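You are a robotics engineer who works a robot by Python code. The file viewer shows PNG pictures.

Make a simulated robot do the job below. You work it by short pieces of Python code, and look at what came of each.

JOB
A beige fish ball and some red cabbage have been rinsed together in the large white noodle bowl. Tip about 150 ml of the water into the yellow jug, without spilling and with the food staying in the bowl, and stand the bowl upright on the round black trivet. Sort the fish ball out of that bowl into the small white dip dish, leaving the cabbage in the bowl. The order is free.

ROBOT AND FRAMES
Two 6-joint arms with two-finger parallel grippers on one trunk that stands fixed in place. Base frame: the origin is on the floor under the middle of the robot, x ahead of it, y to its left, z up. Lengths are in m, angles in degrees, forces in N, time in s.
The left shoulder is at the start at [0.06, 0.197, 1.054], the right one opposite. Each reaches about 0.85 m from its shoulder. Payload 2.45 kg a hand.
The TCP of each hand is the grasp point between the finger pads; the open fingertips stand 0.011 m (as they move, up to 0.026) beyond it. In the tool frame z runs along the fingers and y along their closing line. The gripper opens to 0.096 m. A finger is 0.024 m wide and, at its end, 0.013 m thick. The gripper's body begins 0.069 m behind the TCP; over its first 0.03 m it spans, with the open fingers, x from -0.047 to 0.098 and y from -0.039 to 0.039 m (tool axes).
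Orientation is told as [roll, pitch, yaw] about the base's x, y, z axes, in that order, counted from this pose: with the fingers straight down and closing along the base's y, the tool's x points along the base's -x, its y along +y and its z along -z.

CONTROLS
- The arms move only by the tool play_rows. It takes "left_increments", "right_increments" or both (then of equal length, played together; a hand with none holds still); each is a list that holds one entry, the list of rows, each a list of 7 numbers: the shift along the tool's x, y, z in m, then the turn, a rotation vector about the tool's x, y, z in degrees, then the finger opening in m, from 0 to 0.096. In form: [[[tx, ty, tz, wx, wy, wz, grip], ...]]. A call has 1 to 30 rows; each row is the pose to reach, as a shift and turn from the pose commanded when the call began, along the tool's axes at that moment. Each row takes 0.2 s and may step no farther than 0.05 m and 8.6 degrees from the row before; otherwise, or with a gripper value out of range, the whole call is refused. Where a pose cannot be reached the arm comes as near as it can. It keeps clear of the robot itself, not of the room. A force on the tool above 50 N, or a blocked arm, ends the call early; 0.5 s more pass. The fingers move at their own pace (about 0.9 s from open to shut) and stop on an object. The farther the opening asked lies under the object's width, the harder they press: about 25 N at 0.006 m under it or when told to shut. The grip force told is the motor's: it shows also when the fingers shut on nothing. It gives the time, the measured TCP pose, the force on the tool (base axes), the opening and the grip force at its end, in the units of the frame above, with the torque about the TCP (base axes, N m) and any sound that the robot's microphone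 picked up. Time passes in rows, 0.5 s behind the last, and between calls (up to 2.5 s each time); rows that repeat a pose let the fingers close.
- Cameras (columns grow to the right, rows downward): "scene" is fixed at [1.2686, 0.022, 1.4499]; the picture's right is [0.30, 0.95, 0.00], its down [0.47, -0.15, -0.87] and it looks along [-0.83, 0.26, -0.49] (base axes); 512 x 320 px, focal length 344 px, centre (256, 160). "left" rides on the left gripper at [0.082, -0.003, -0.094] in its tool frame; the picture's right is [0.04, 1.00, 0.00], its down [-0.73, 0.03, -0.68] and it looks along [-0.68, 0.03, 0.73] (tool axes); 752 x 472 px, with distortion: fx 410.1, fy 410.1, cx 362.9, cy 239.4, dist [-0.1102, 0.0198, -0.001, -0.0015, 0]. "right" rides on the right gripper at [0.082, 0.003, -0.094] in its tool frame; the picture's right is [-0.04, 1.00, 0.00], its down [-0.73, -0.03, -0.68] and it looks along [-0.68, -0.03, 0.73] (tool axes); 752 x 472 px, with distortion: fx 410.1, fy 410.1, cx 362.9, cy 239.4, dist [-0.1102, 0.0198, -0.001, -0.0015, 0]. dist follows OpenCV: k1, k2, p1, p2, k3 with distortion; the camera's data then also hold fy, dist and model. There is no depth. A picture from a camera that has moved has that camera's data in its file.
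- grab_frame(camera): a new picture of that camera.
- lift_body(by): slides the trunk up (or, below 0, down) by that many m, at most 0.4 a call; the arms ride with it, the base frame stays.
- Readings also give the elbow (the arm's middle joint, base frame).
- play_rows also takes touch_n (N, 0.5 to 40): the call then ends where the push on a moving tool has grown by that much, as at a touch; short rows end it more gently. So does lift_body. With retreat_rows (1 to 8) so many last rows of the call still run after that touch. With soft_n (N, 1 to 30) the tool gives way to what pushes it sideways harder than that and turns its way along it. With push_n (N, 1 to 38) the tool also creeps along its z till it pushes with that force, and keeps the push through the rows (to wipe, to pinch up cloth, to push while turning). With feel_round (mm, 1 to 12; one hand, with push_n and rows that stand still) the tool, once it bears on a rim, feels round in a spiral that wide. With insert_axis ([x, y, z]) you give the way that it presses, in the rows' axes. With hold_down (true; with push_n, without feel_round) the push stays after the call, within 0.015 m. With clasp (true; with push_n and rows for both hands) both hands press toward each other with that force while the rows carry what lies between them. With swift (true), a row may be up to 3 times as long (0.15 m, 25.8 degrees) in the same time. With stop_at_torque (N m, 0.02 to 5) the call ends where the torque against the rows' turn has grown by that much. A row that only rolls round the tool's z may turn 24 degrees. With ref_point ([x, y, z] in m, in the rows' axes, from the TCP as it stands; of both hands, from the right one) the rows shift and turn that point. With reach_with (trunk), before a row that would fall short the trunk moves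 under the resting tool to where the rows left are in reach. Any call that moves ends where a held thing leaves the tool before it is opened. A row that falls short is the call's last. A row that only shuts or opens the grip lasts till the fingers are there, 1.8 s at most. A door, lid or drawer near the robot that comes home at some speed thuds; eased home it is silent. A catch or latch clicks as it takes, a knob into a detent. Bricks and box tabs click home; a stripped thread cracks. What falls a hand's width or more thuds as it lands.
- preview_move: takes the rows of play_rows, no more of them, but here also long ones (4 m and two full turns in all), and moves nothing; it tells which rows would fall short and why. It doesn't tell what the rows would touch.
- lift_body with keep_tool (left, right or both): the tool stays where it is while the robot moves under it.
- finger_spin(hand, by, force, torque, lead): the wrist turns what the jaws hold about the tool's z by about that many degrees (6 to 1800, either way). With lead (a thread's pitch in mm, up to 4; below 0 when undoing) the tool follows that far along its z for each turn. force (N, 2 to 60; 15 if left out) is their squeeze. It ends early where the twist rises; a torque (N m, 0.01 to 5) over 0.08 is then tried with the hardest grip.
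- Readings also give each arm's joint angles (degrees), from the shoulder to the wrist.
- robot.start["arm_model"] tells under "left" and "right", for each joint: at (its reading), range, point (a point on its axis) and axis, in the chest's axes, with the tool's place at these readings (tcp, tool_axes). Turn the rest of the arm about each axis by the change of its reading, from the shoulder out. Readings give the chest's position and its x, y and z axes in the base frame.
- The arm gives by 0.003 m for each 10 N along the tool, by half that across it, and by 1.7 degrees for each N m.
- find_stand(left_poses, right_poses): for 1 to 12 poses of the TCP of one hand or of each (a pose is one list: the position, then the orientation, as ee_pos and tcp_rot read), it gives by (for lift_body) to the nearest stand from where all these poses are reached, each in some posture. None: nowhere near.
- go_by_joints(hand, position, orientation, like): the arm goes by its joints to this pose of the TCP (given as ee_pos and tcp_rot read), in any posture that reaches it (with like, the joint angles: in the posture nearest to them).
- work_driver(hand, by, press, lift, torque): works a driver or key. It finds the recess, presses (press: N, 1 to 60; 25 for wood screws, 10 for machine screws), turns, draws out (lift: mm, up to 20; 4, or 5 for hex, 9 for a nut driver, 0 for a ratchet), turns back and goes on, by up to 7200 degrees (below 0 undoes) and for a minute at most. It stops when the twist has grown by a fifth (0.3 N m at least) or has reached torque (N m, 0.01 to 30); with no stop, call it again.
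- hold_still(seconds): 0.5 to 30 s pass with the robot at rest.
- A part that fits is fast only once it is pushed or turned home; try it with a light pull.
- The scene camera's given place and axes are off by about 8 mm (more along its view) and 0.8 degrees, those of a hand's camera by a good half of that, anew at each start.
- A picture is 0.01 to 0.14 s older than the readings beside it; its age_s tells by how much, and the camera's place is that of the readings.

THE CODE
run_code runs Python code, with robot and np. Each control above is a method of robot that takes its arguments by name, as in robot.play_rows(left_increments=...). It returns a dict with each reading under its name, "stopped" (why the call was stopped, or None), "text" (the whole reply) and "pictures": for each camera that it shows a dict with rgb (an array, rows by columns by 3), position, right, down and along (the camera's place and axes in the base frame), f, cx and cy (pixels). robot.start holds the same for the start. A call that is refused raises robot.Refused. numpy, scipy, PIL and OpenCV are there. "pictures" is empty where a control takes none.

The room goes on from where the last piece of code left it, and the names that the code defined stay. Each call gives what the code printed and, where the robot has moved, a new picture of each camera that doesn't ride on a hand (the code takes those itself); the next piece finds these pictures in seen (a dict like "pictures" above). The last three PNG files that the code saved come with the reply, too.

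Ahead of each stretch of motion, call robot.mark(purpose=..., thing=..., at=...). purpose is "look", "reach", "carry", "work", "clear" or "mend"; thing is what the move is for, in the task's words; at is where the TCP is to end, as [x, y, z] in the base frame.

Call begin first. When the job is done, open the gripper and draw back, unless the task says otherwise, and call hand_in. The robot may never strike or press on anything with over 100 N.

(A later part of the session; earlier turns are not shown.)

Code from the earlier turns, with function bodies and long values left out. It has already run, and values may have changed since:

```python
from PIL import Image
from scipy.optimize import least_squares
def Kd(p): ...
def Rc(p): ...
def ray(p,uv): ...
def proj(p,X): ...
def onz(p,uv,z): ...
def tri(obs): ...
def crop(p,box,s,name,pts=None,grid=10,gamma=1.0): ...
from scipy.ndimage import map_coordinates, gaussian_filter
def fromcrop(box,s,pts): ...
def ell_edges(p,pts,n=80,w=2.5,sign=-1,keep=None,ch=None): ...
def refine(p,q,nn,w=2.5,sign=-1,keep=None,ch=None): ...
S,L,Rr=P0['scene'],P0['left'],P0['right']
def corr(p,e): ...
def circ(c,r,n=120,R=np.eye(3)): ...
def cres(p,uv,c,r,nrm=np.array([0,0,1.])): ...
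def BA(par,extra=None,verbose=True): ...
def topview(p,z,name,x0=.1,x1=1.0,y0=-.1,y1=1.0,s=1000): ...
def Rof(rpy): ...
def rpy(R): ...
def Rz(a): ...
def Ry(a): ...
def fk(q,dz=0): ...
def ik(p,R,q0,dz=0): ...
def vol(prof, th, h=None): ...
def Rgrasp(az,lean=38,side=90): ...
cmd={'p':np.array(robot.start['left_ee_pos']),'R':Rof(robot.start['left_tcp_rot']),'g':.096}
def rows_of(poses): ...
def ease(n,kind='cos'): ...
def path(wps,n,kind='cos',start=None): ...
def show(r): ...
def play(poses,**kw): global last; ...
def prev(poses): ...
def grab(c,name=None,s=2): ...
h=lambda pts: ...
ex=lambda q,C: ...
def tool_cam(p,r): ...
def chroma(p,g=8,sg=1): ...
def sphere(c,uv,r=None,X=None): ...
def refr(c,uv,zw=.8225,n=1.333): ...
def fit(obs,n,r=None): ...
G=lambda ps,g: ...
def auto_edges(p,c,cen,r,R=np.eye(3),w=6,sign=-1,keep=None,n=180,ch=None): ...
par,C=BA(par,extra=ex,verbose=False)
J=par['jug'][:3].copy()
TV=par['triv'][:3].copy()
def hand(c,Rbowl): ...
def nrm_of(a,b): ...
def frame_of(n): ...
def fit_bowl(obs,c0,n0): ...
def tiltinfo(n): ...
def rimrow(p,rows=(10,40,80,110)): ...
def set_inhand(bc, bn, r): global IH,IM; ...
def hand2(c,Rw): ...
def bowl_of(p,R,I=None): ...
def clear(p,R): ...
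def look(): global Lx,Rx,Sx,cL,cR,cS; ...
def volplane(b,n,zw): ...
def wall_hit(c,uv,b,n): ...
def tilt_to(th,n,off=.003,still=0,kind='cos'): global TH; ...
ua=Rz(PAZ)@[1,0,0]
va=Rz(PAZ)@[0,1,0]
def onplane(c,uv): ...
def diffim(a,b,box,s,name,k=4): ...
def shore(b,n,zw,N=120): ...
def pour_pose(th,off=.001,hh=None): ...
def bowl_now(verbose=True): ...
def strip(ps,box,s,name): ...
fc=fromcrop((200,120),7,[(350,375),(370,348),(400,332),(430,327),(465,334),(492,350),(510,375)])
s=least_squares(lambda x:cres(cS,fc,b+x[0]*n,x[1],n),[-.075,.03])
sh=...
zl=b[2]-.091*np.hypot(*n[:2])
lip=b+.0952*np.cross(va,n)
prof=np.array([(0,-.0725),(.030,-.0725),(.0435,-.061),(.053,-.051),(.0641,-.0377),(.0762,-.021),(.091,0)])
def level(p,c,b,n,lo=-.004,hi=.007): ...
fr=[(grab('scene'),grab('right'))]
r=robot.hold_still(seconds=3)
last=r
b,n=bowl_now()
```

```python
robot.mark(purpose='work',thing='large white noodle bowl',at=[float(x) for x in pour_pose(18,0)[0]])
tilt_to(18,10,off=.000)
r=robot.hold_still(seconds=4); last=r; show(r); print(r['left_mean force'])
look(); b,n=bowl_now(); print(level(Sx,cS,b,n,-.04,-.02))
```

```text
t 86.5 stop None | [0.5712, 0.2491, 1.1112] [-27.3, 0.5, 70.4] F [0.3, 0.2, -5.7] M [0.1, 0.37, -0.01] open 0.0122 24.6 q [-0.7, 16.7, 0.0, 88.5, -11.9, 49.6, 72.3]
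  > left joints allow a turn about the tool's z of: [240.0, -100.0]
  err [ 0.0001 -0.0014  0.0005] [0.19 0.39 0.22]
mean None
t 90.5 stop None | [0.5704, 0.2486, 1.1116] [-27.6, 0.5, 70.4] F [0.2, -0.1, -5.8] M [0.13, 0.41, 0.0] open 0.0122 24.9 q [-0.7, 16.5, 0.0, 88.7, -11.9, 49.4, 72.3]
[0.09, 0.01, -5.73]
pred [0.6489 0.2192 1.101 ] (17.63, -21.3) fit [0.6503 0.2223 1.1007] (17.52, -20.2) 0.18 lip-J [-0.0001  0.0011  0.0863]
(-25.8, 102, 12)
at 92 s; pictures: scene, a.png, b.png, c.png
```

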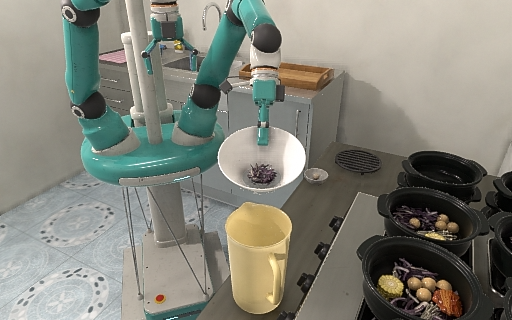

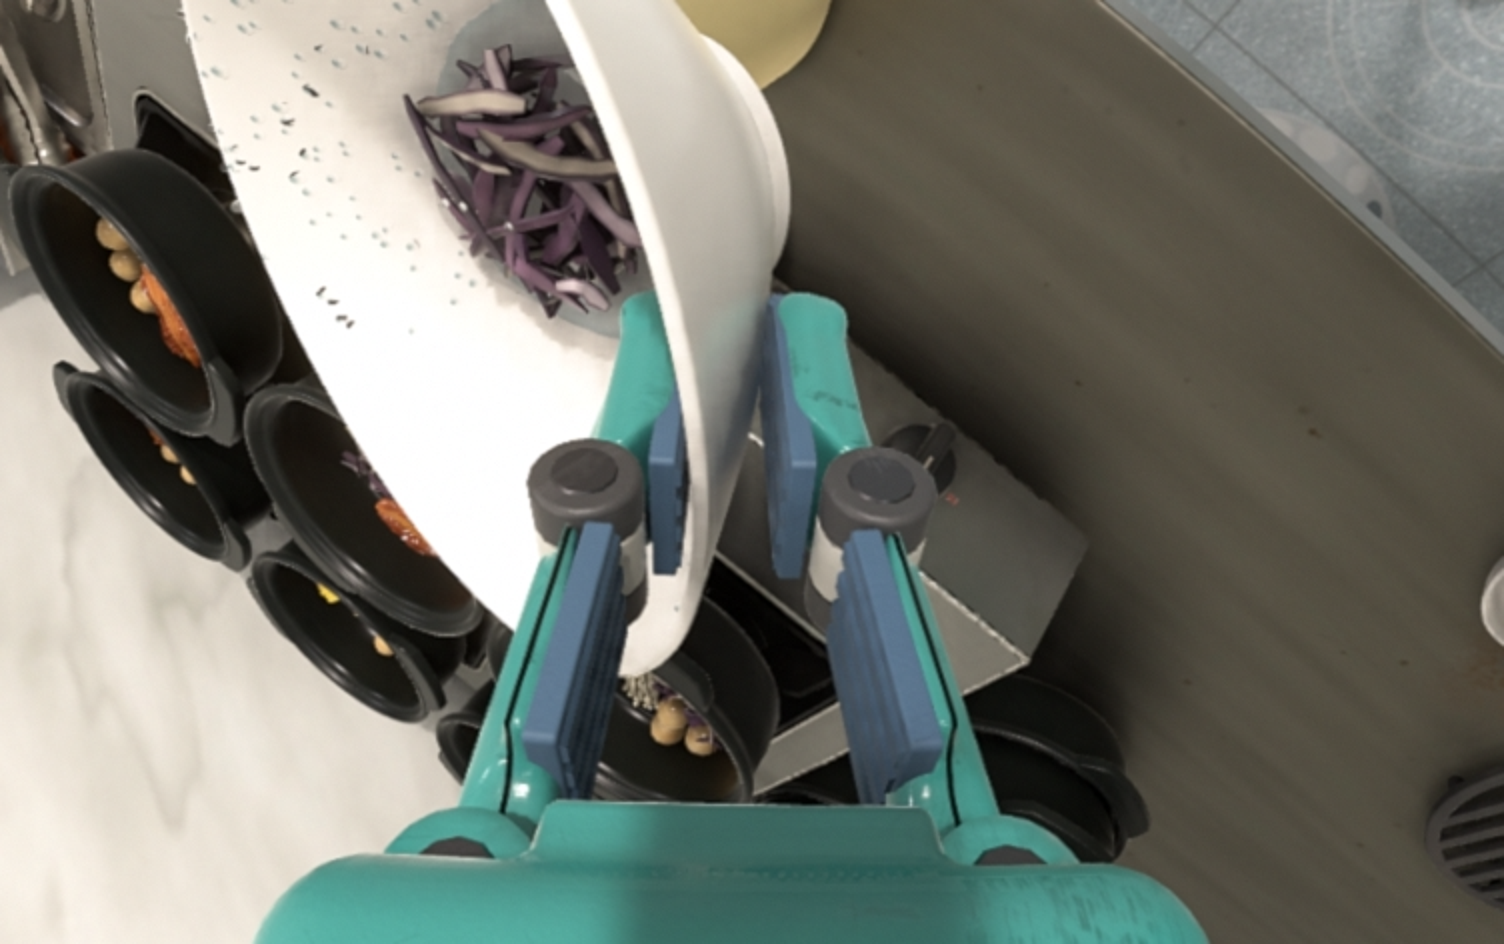

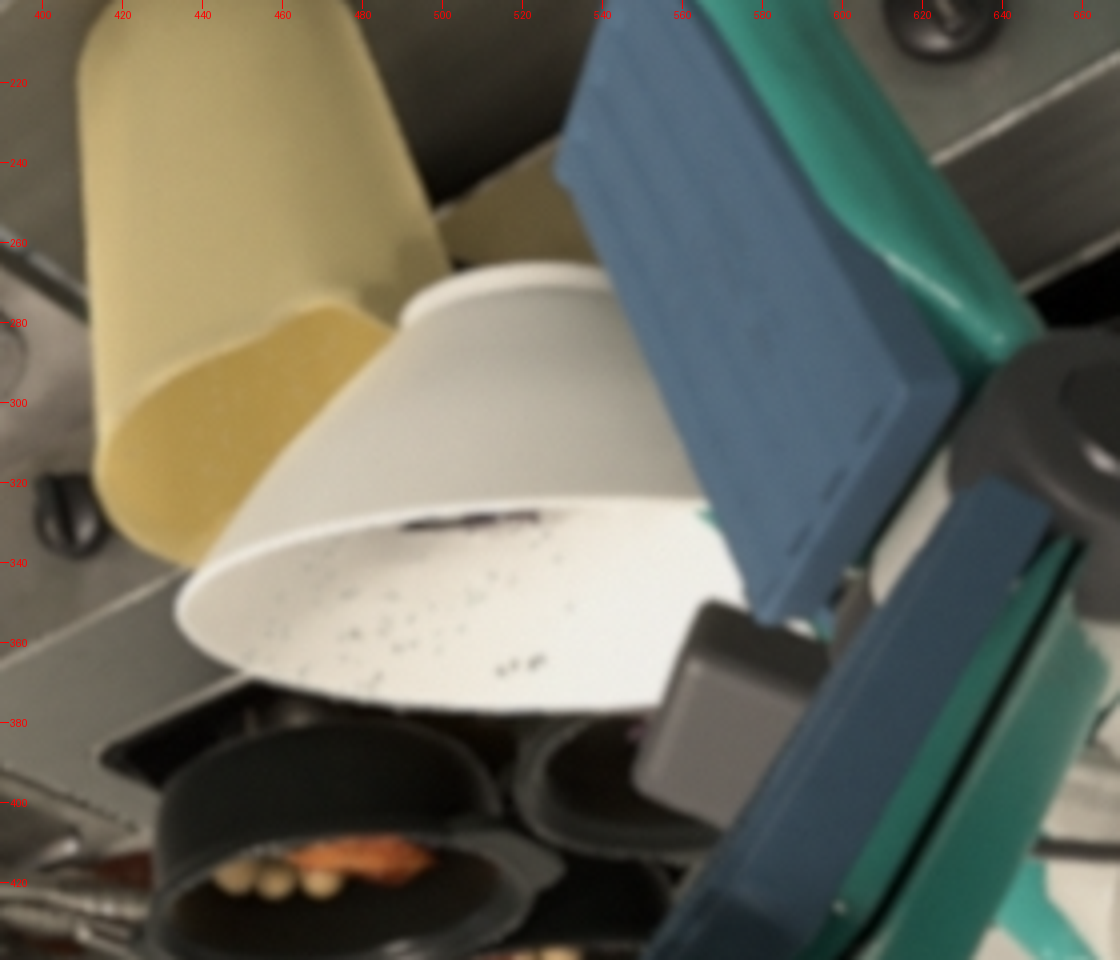

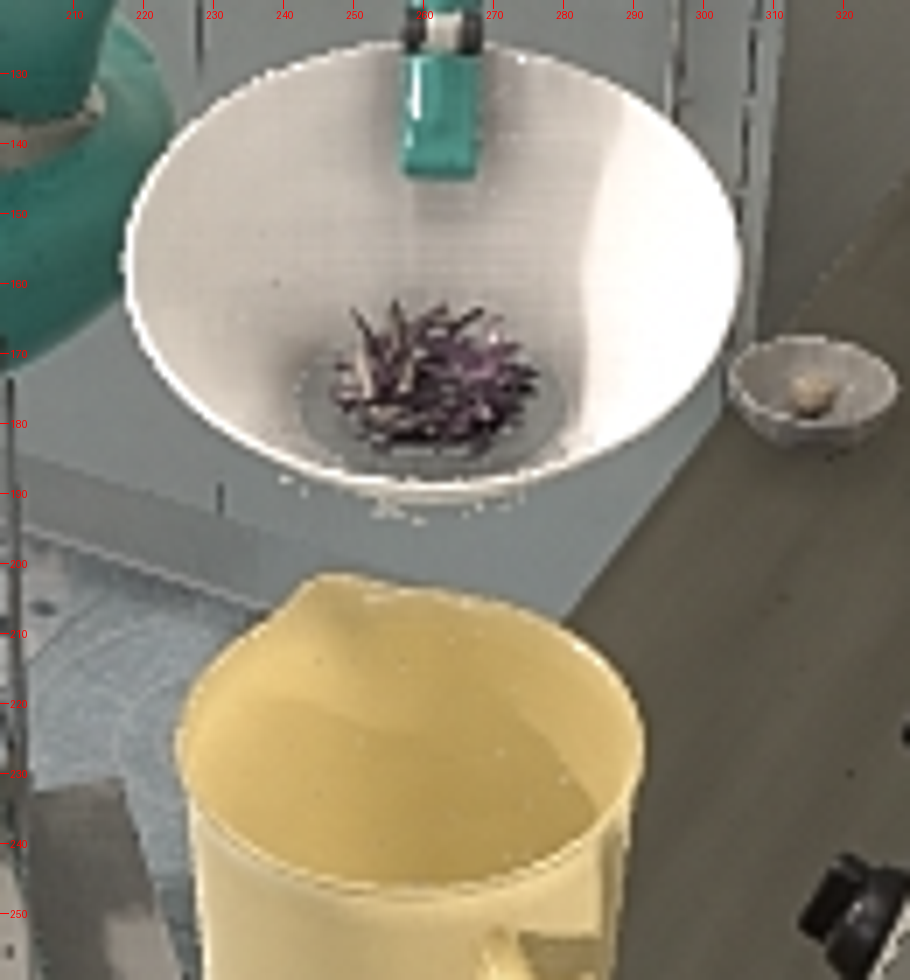

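```python
print('pot stack',tri([(C['scene'],(443,166)),(C['left'],(630,238))]), 'pot1',tri([(C['scene'],(432,213)),(C['left'],(470,325))]))
set_inhand(b,n,last)
TAZ=5; cT=TV+[0,0,.085]
w1=hand2(np.array([.56,.335,1.095]),Rz(-19)@Ry(4)); w2=hand2(np.array([.33,.655,.985]),Rz(-2)@Ry(0.5)); w3=hand2(cT+[0,0,.022],Rz(TAZ)@Ry(0.5))
ps=G(path([w1,w2,w3],28),0.0)
q=np.array(last['left_joint angles'])
for p,R,_ in ps[0::3]:
    q,e=ik(p,R,q); print(bowl_of(p,R)[0],q.round(0),round(e,3),round(clear(p,R),3),tiltinfo(bowl_of(p,R)[1][:,2]))
print(min(clear(p,R) for p,R,_ in ps))
Pp=np.array([bowl_of(cmd['p'],cmd['R'])[0]]*2+[bowl_of(p,R)[0] for p,R,_ in ps+ps[-1:]]); print('acc',np.abs(np.diff(Pp,2,axis=0)/.04).max(0),np.linalg.norm(np.diff([p for p,_,_ in ps],axis=0),axis=1).max())
prev(ps)
```

```text
pot stack (array([0.6244, 0.7712, 0.9629]), [array([-0.8,  0.6]), array([1.5, 1.2])]) pot1 (array([0.814, 0.559, 0.987]), [array([-1.2,  0.7]), array([1.3, 1.1])])
[0.649  0.2238 1.1008] [ -0.  16.  -0.  90. -11.  48.  71.] 0.0 0.026 (17.28, -20.2)
[0.63   0.2475 1.1016] [ 4. 11. -0. 97. -7. 42. 65.] 0.0 0.042 (13.57, -20.2)
[0.5897 0.2976 1.1008] [ 16.   3.  -0. 109.  10.  33.  41.] 0.0 0.082 (6.6, -19.9)
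[0.5333 0.3697 1.0866] [ 34.  -2.  -0. 114.  32.  36.  11.] 0.0 0.142 (3.23, -17.8)
[0.4672 0.4604 1.0624] [ 55.  -1.  -0. 114.  44.  45. -12.] 0.0 0.229 (1.77, -13.5)
[0.3998 0.5565 1.0304] [ 73.   6.  -0. 108.  50.  53. -26.] 0.0 0.335 (0.85, -8.1)
[0.3402 0.6408 0.9927] [ 84.  16.  -0.  97.  53.  59. -31.] 0.0 0.435 (0.51, -2.9)
[0.2956 0.7026 0.95  ] [ 91.  26.   0.  86.  54.  61. -32.] 0.0 0.511 (0.49, 1.4)
[0.2682 0.7403 0.9137] [ 94.  34.   0.  78.  54.  62. -32.] 0.0 0.557 (0.49, 4.2)
[0.2589 0.7531 0.9006] [ 95.  37.   0.  75.  55.  63. -32.] 0.0 0.573 (0.5, 5.0)
0.02613955200521435
acc [0.0636 0.0793 0.0727] 0.039117337319618486
every row is in reach
at 94 s; pictures: scene
```

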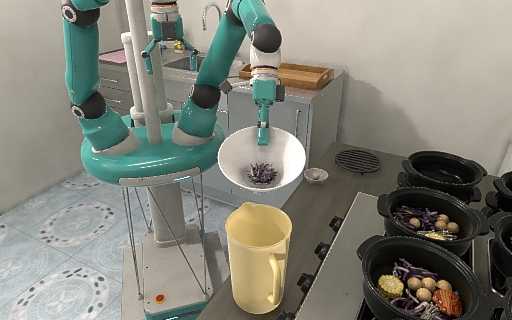

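```python
robot.mark(purpose='carry',thing='large white noodle bowl',at=[float(x) for x in hand2(cT,Rz(TAZ))[0]])
play(ps)
Lx=grab('left','a.png'); Sx=grab('scene'); Rx=grab('right'); cL,cS=corr(Lx,par['left']),corr(Sx,par['scene'])
c,Rw=bowl_of(np.array(last['left_ee_pos']),Rof(last['left_tcp_rot']),IM); print(c,tiltinfo(Rw[:,2]),TV)
crop(Sx,(300,100,410,195),10,'c.png',pts=np.r_[proj(cS,circ(c,.0952,50,Rw)),proj(cS,circ(TV,.0897,50))])
crop(Lx,(0,0,752,472),2,'a.png',grid=0,pts=np.r_[proj(cL,circ(c,.0952,80,Rw)),proj(cL,circ(TV,.0897,80))])
crop(Rx,(330,60,650,370),3,'b.png',grid=20)
```

```text
t 101.0 stop None | [0.175, 0.7421, 0.8836] [-44.6, 1.0, 95.0] F [-0.3, 0.0, -5.2] M [-0.05, 0.48, -0.01] open 0.0122 24.9 q [94.7, 36.7, 0.0, 75.3, 54.5, 62.6, -31.9]
  > left joints allow a turn about the tool's z of: [140.0, -200.0]
  err [-0.001  -0.0033 -0.002 ] [-0.37  0.12 -0.01]
[0.2581 0.7517 0.8977] (0.62, 37.4) [0.2589 0.7531 0.7936]
at 101 s; pictures: scene, c.png, a.png, b.png
```

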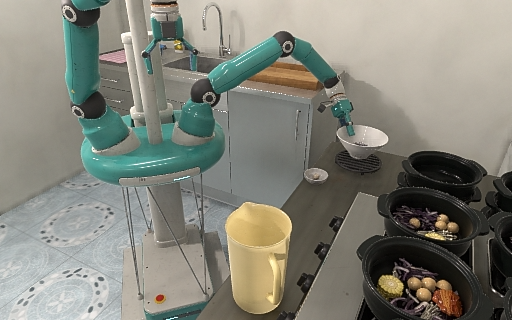

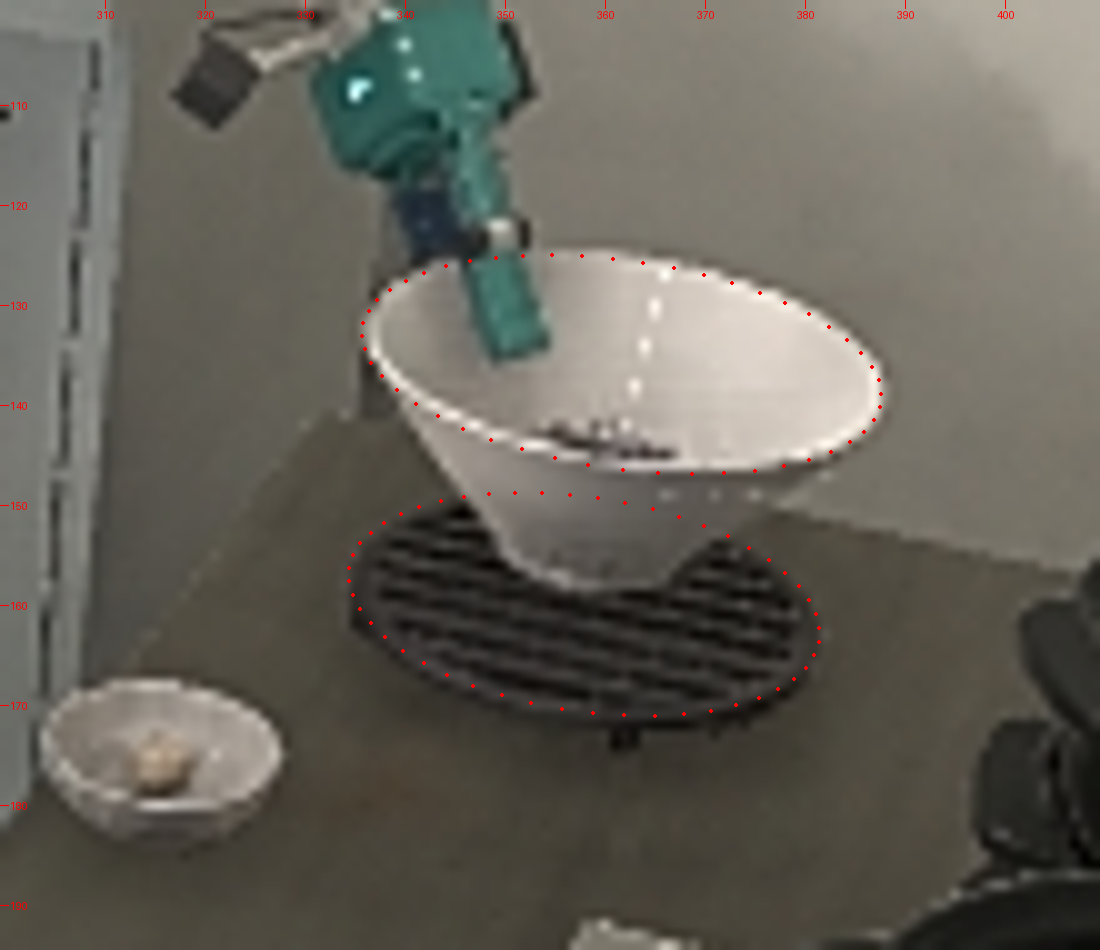

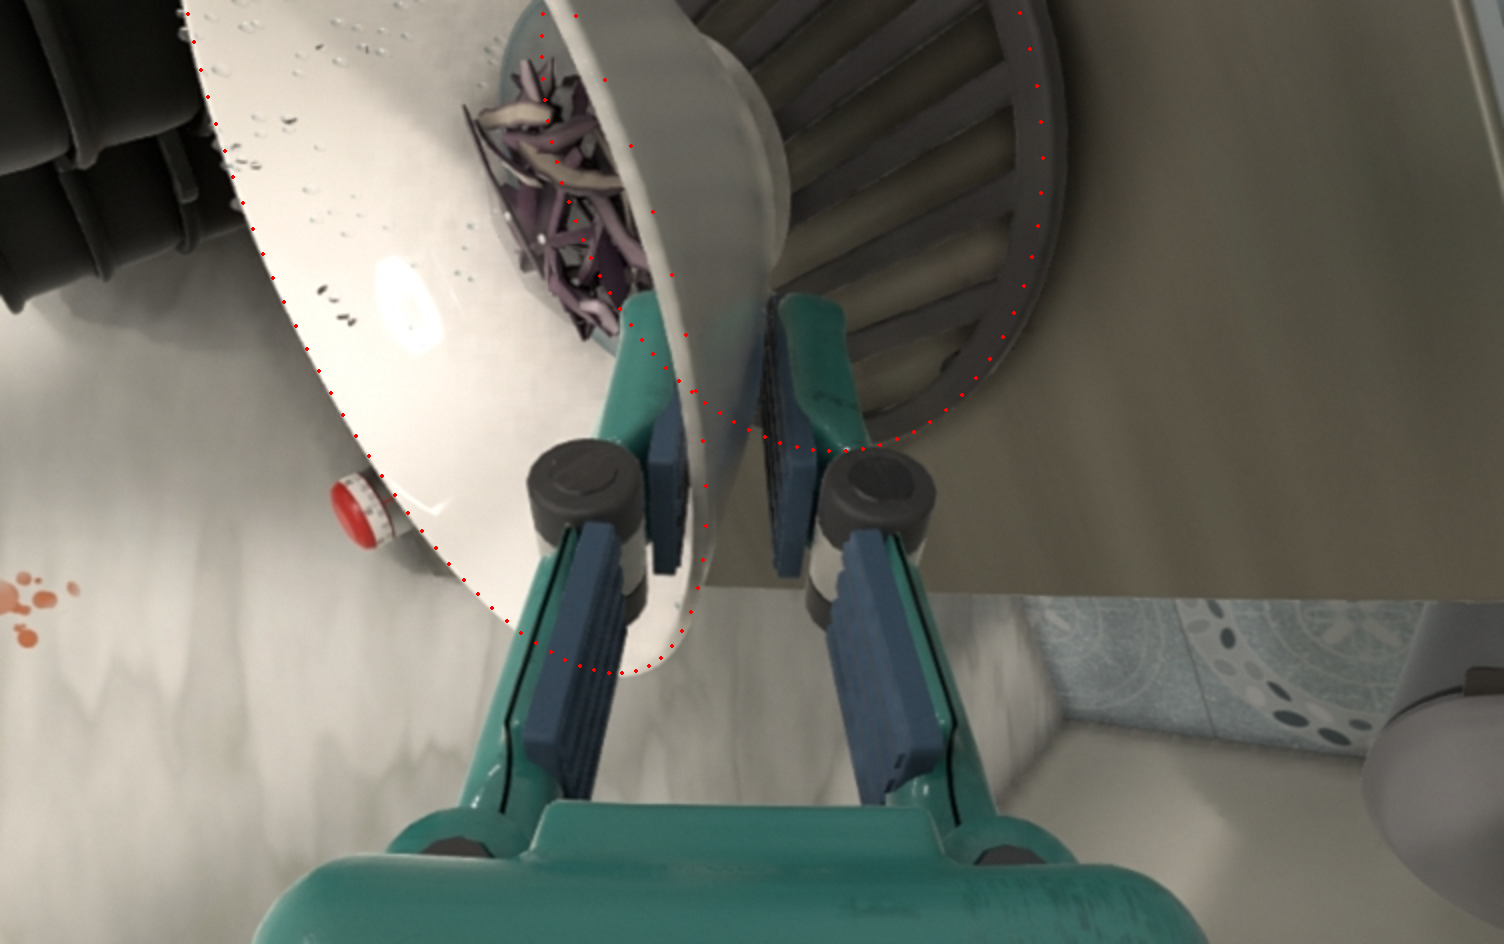

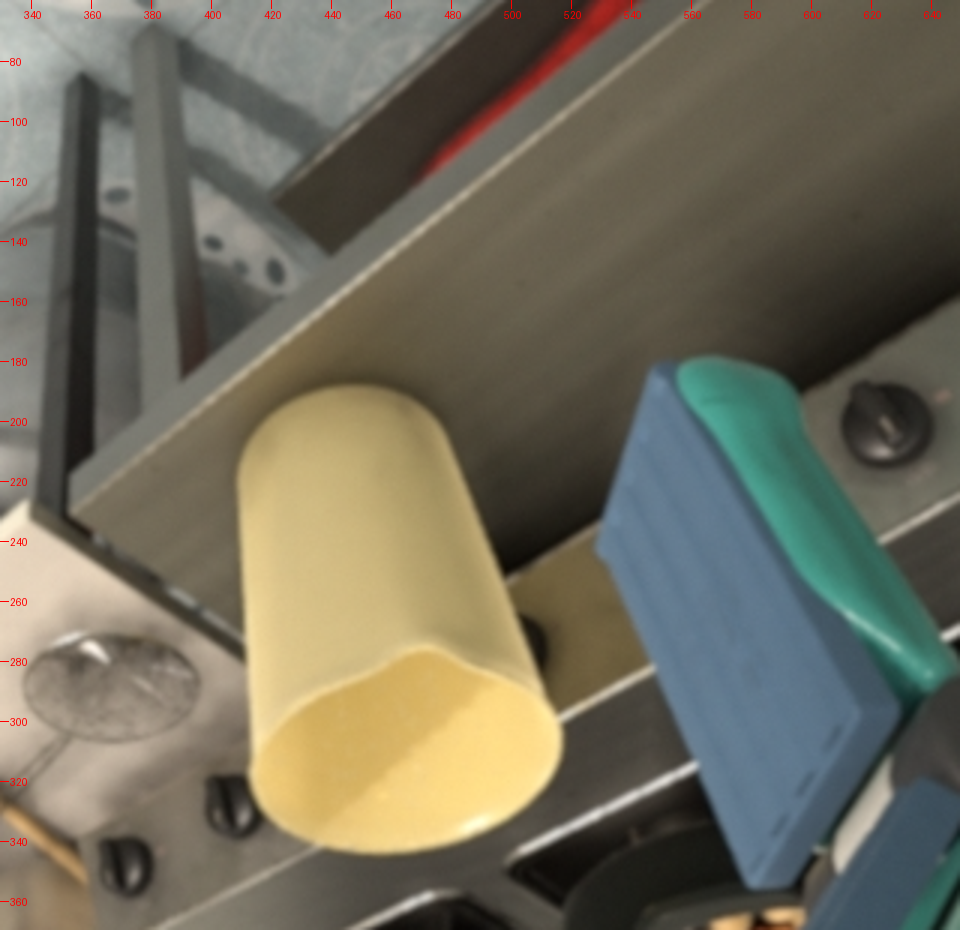

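```python
p0=cmd['p'].copy(); R0c=cmd['R'].copy()
ps=[(p0+[0,0,-d],R0c,0.0) for d in [.002,.006,.010,.013,.015,.0165,.018,.0195,.021,.0225,.024,.0255,.027]]
r=play(ps,touch_n=3.0)
Lx=grab('left','a.png'); Sx=grab('scene'); cL,cS=corr(Lx,par['left']),corr(Sx,par['scene'])
c,Rw=bowl_of(np.array(last['left_ee_pos']),Rof(last['left_tcp_rot']),IM); print(c,tiltinfo(Rw[:,2]))
crop(Sx,(300,100,410,195),10,'c.png',pts=proj(cS,circ(c,.0952,50,Rw)))
```

```text
t 104.0 stop stopped in row 12 (left hand): the force on the tool changed by as much as was asked; the commanded pose now lies on the row's line, as far along as the tool got | [0.1774, 0.7431, 0.8638] [-44.9, 1.0, 94.9] F [0.3, 0.0, -5.0] M [-0.01, 0.34, -0.01] open 0.0122 25.0 q [94.4, 39.2, 0.0, 74.7, 55.5, 61.5, -33.5]
  > left joints allow a turn about the tool's z of: [130.0, -200.0]
  > stopped in row 12 (left hand): the force on the tool changed by as much as was asked; the commanded pose now lies on the row's line, as far along as the tool got
  err [0. 0. 0.] [0. 0. 0.]
[0.2604 0.7526 0.8784] (0.4, 61.0)
at 104 s; pictures: scene, a.png, c.png
```

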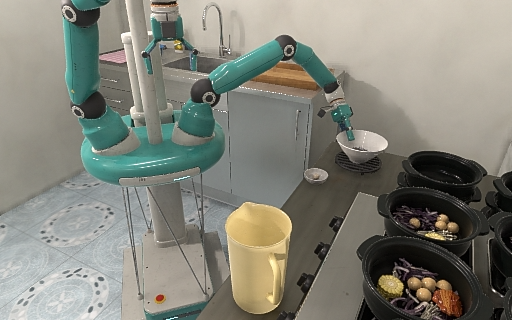

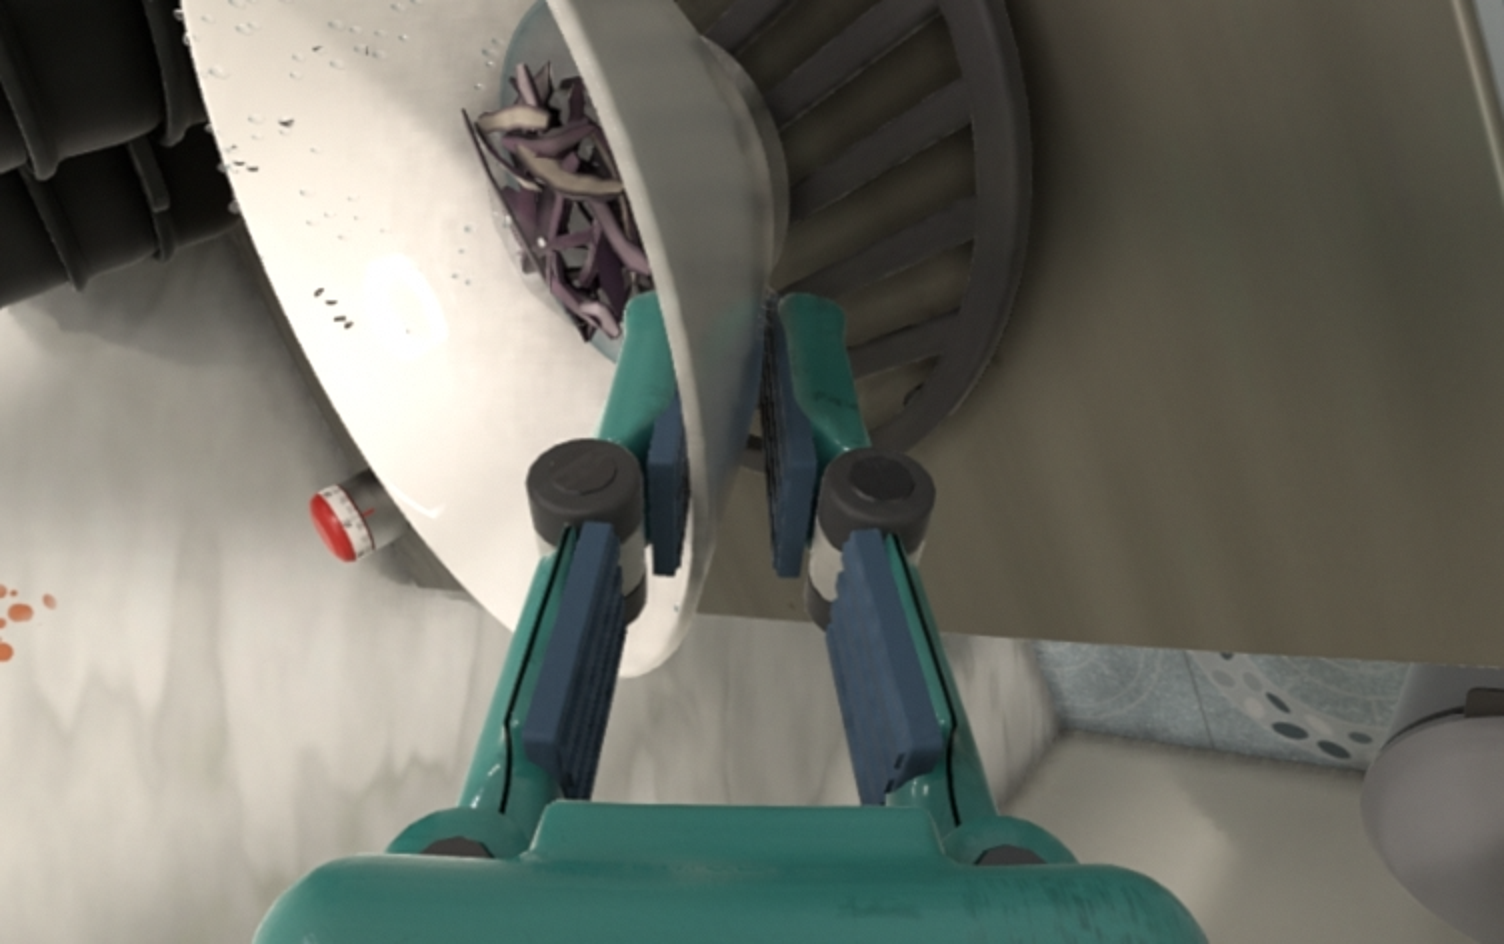

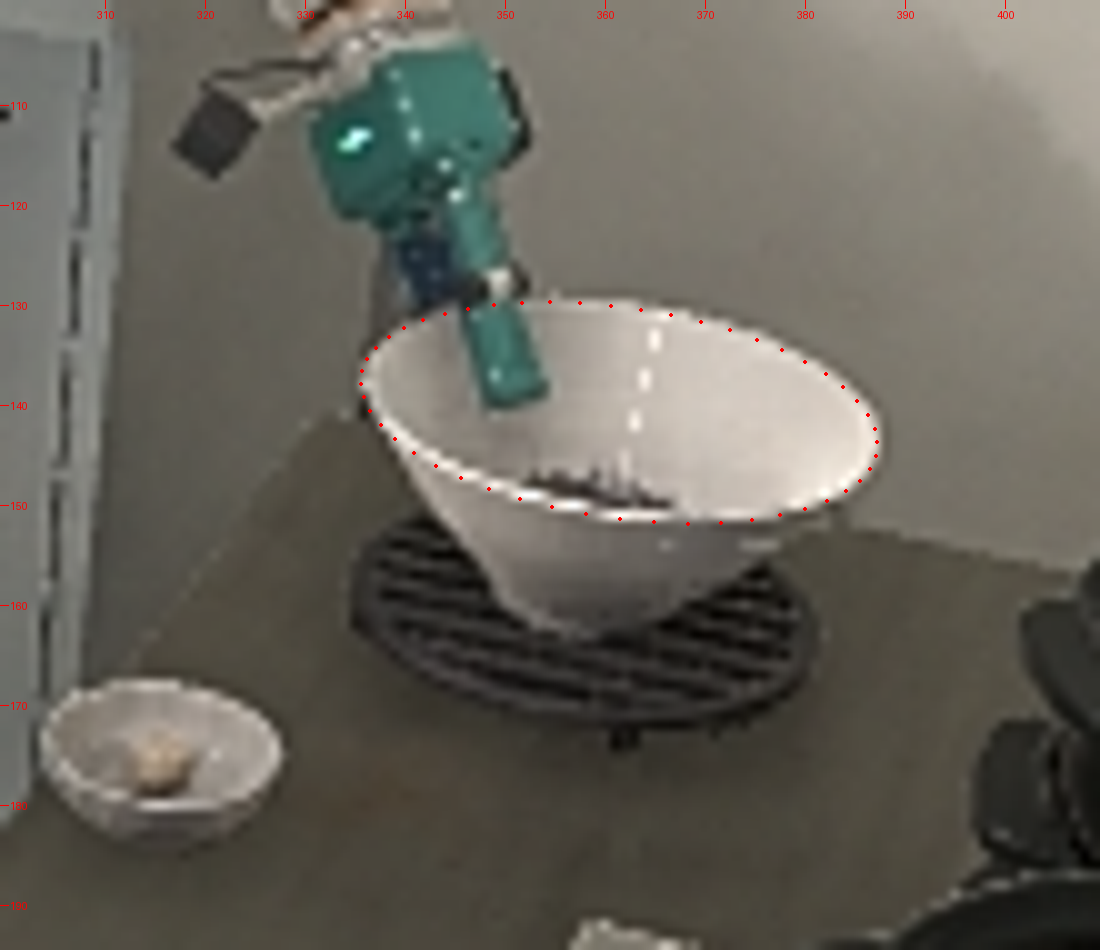

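```python
p0=cmd['p']+[0,0,-.0015]; R0c=cmd['R'].copy()
back=Rz(TAZ)@[-np.sin(np.radians(37)),0,np.cos(np.radians(37))]
pend=p0+.07*back+[0,-.05,.11]
robot.mark(purpose='clear',thing='large white noodle bowl',at=[float(x) for x in pend])
play([(p0,R0c,0.0),(p0,R0c,.042)])
Lx=grab('left','a.png')
```

```text
t 105.0 stop None | [0.1775, 0.7435, 0.8618] [-44.7, 0.7, 95.2] F [0.2, 0.5, -0.6] M [0.0, 0.02, -0.01] open 0.0418 0.1 q [94.3, 39.3, 0.0, 74.9, 55.6, 60.9, -33.8]
  > left joints allow a turn about the tool's z of: [130.0, -200.0]
  err [ 0.0001  0.0004 -0.0005] [0.28 0.23 0.3 ]
at 105 s; pictures: scene, a.png
```

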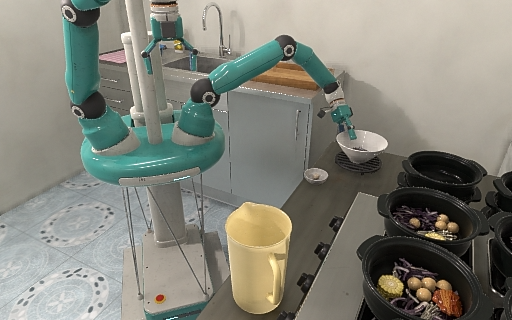

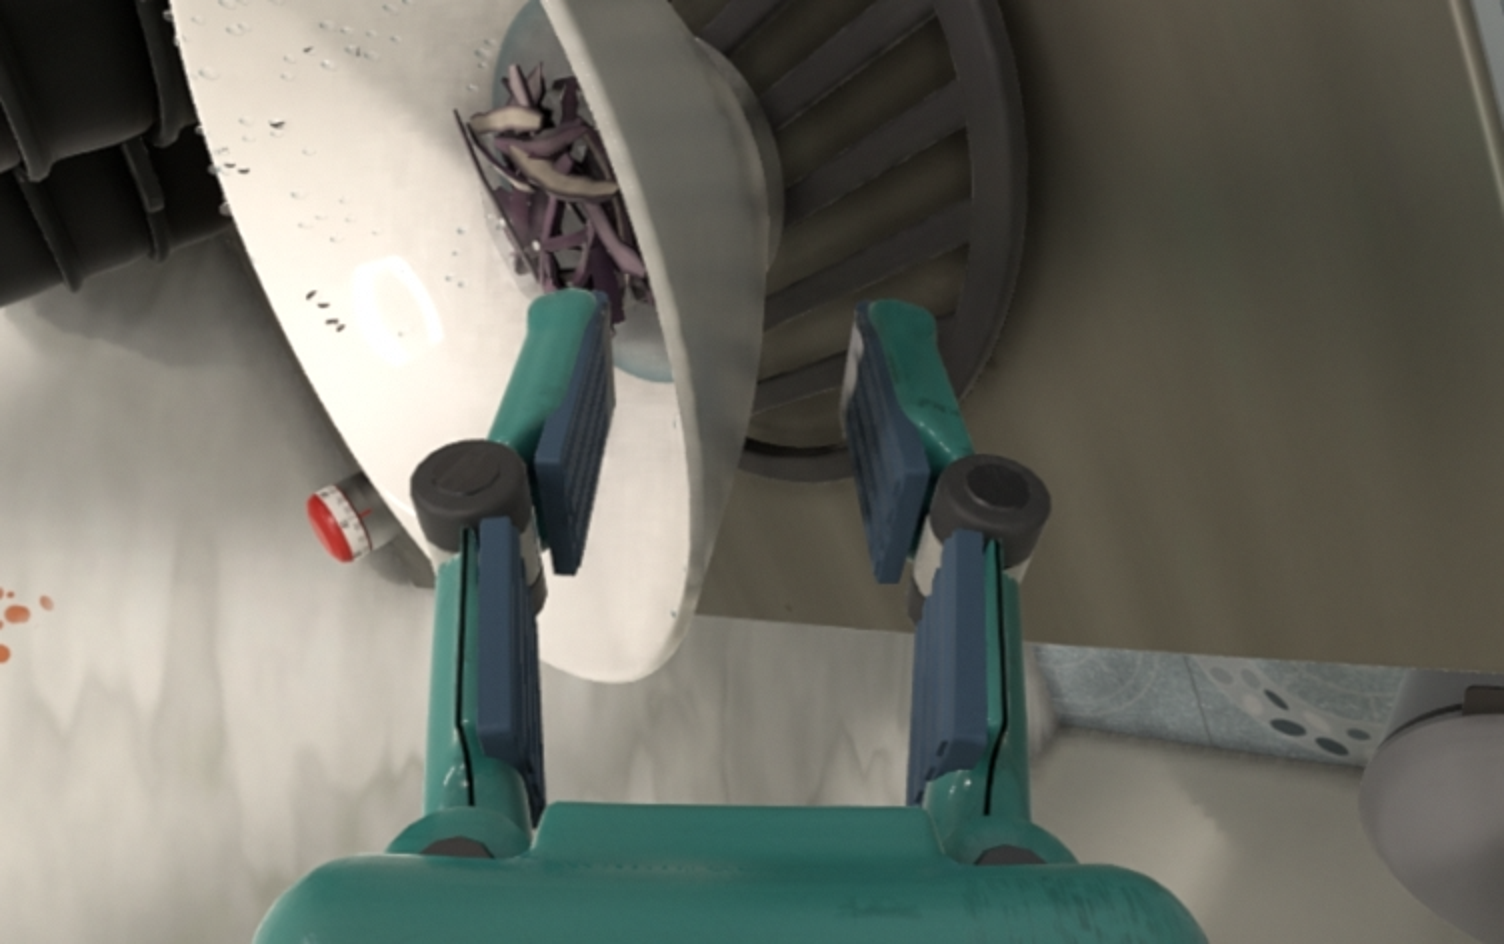

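```python
back=Rz(TAZ)@[-np.sin(np.radians(41)),0,np.cos(np.radians(41))]
pend=p0+.07*back+[.01,-.10,.10]
robot.mark(purpose='clear',thing='large white noodle bowl',at=[float(x) for x in pend])
ps=path([(p0+.03*back,R0c,.05),(p0+.06*back,R0c,.062),(pend,Rz(TAZ)@Rgrasp(0,28),.096)],13)
t=robot.preview_move(left_increments=[rows_of(ps)])['text']; print(t)
if 'every row is in reach' in t:
    play(ps)
    Lx=grab('left','a.png'); Sx=grab('scene','b.png',3); Rx=grab('right'); cL,cS=corr(Lx,par['left']),corr(Sx,par['scene'])
    c0=np.array([.2604,.7526,.879])
    bb,nn,sd=fit_bowl([(cS,auto_edges(Sx,cS,c0,.0952,w=2.5,n=80),1),(cL,auto_edges(Lx,cL,c0,.0952,w=7),.5)],c0,np.array([0,0,1.])); print(bb,tiltinfo(nn),sd,bb-TV)
    diffim(Sx,S,(150,100,512,320),4,'c.png',k=3)
```

```text
every row is in reach
t 108.0 stop None | [0.1403, 0.6367, 1.0142] [-28.0, -0.4, 95.4] F [0.0, 0.6, 0.2] M [-0.03, 0.0, -0.02] open 0.0933 0.0 q [93.7, 5.0, 0.0, 99.2, 34.5, 59.5, -17.1]
  > left joints allow a turn about the tool's z of: [150.0, -190.0]
  err [-0.0014 -0.0024 -0.0009] [0.4  0.04 0.4 ]
[0.2587 0.7529 0.8787] (0.54, -134.7) 0.27170749040063713 [-0.0002 -0.0002  0.0851]
at 108 s; pictures: scene, a.png, b.png, c.png
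```

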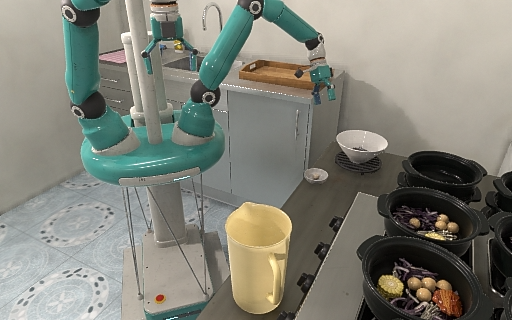

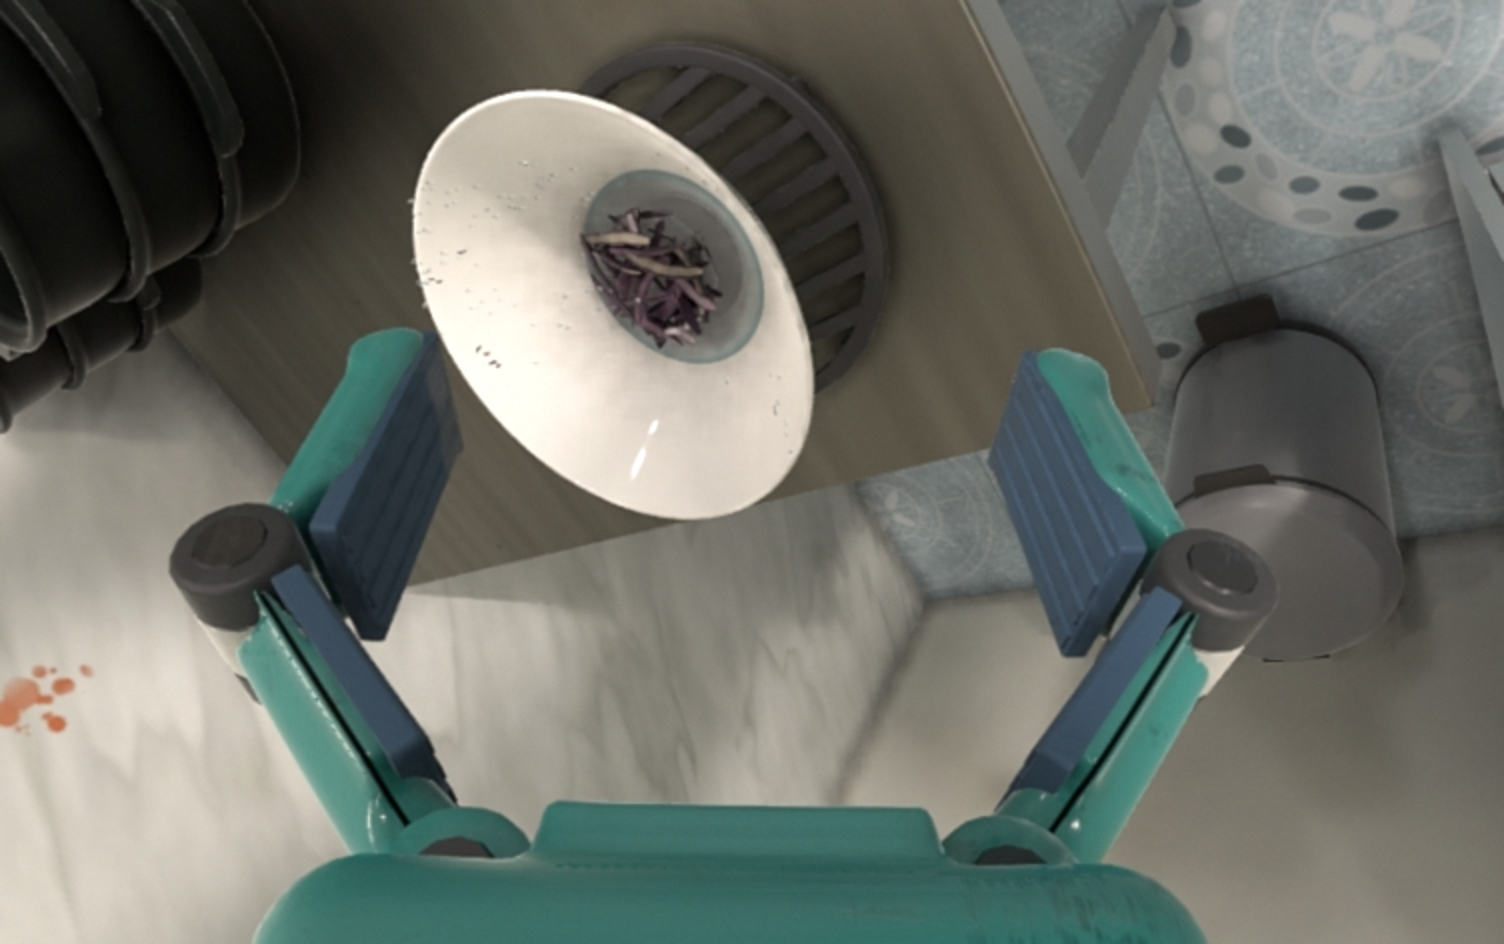

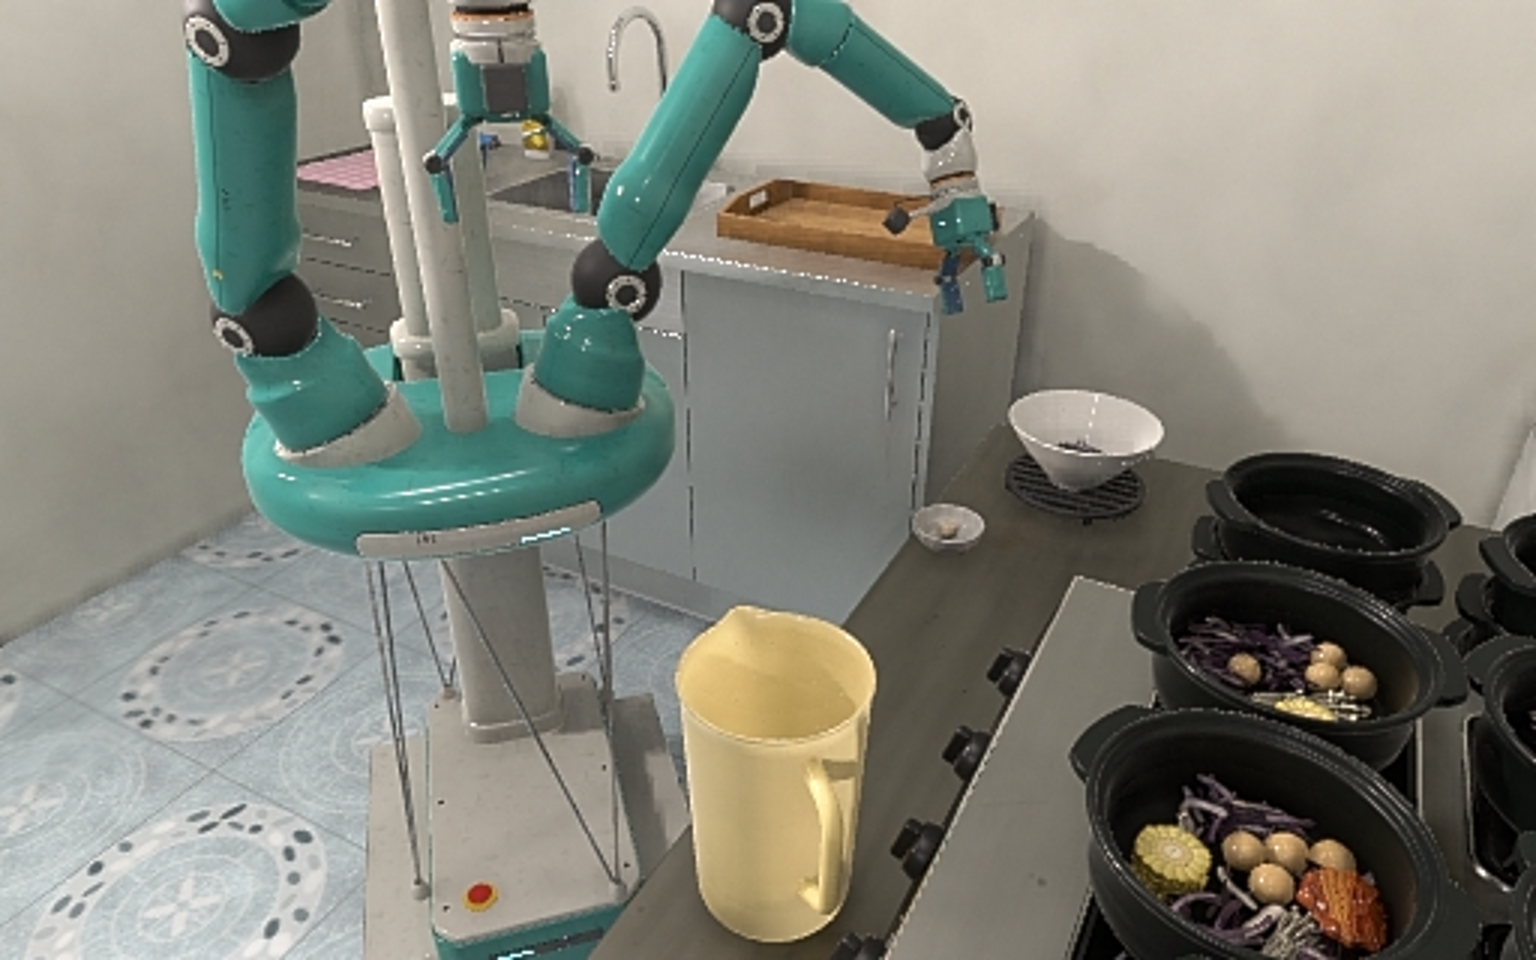

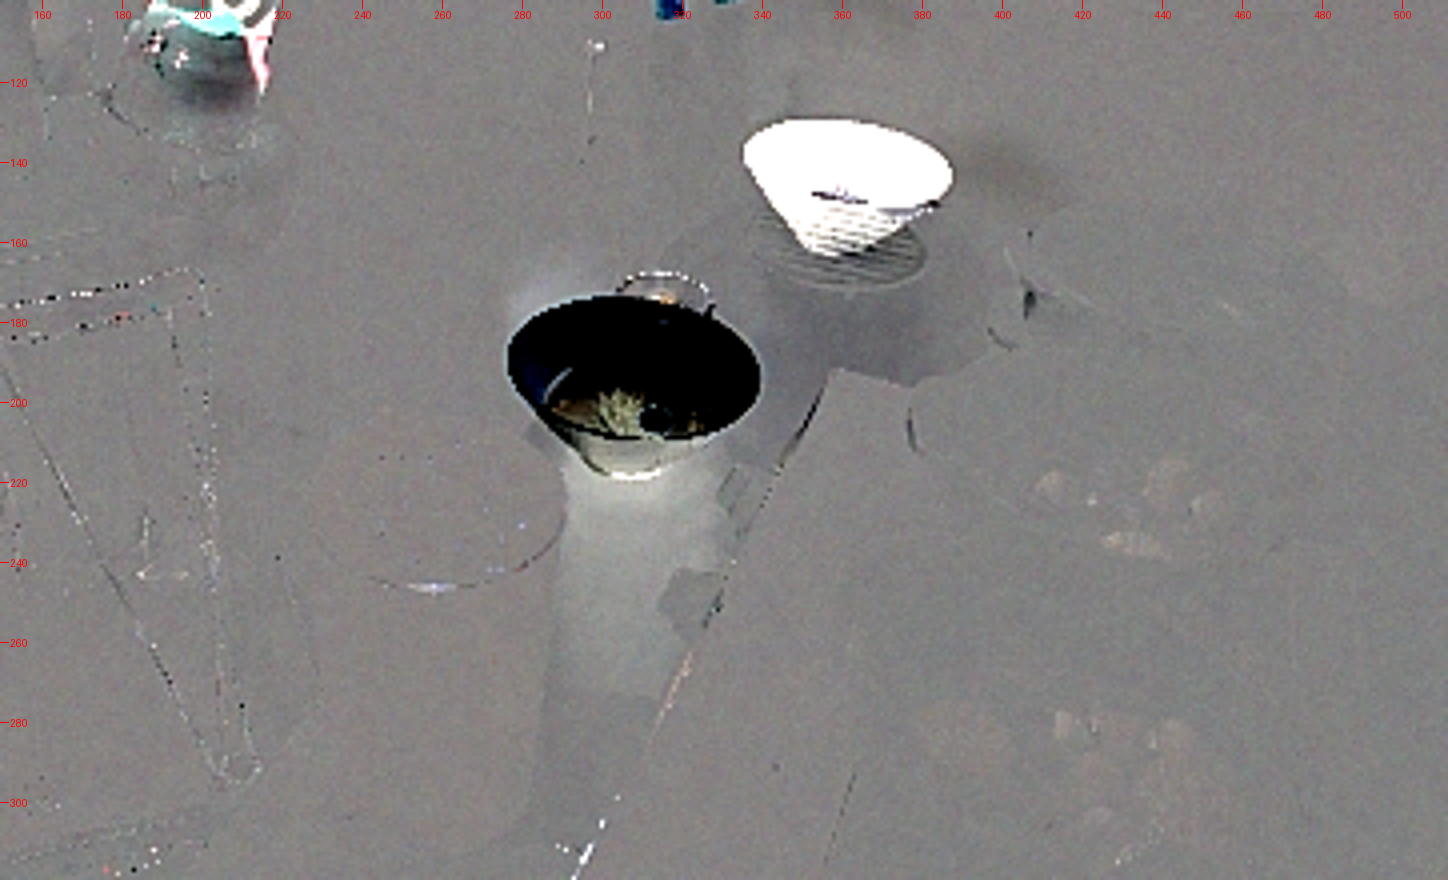

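Request:
hand_in()

```text
Handed in.
```

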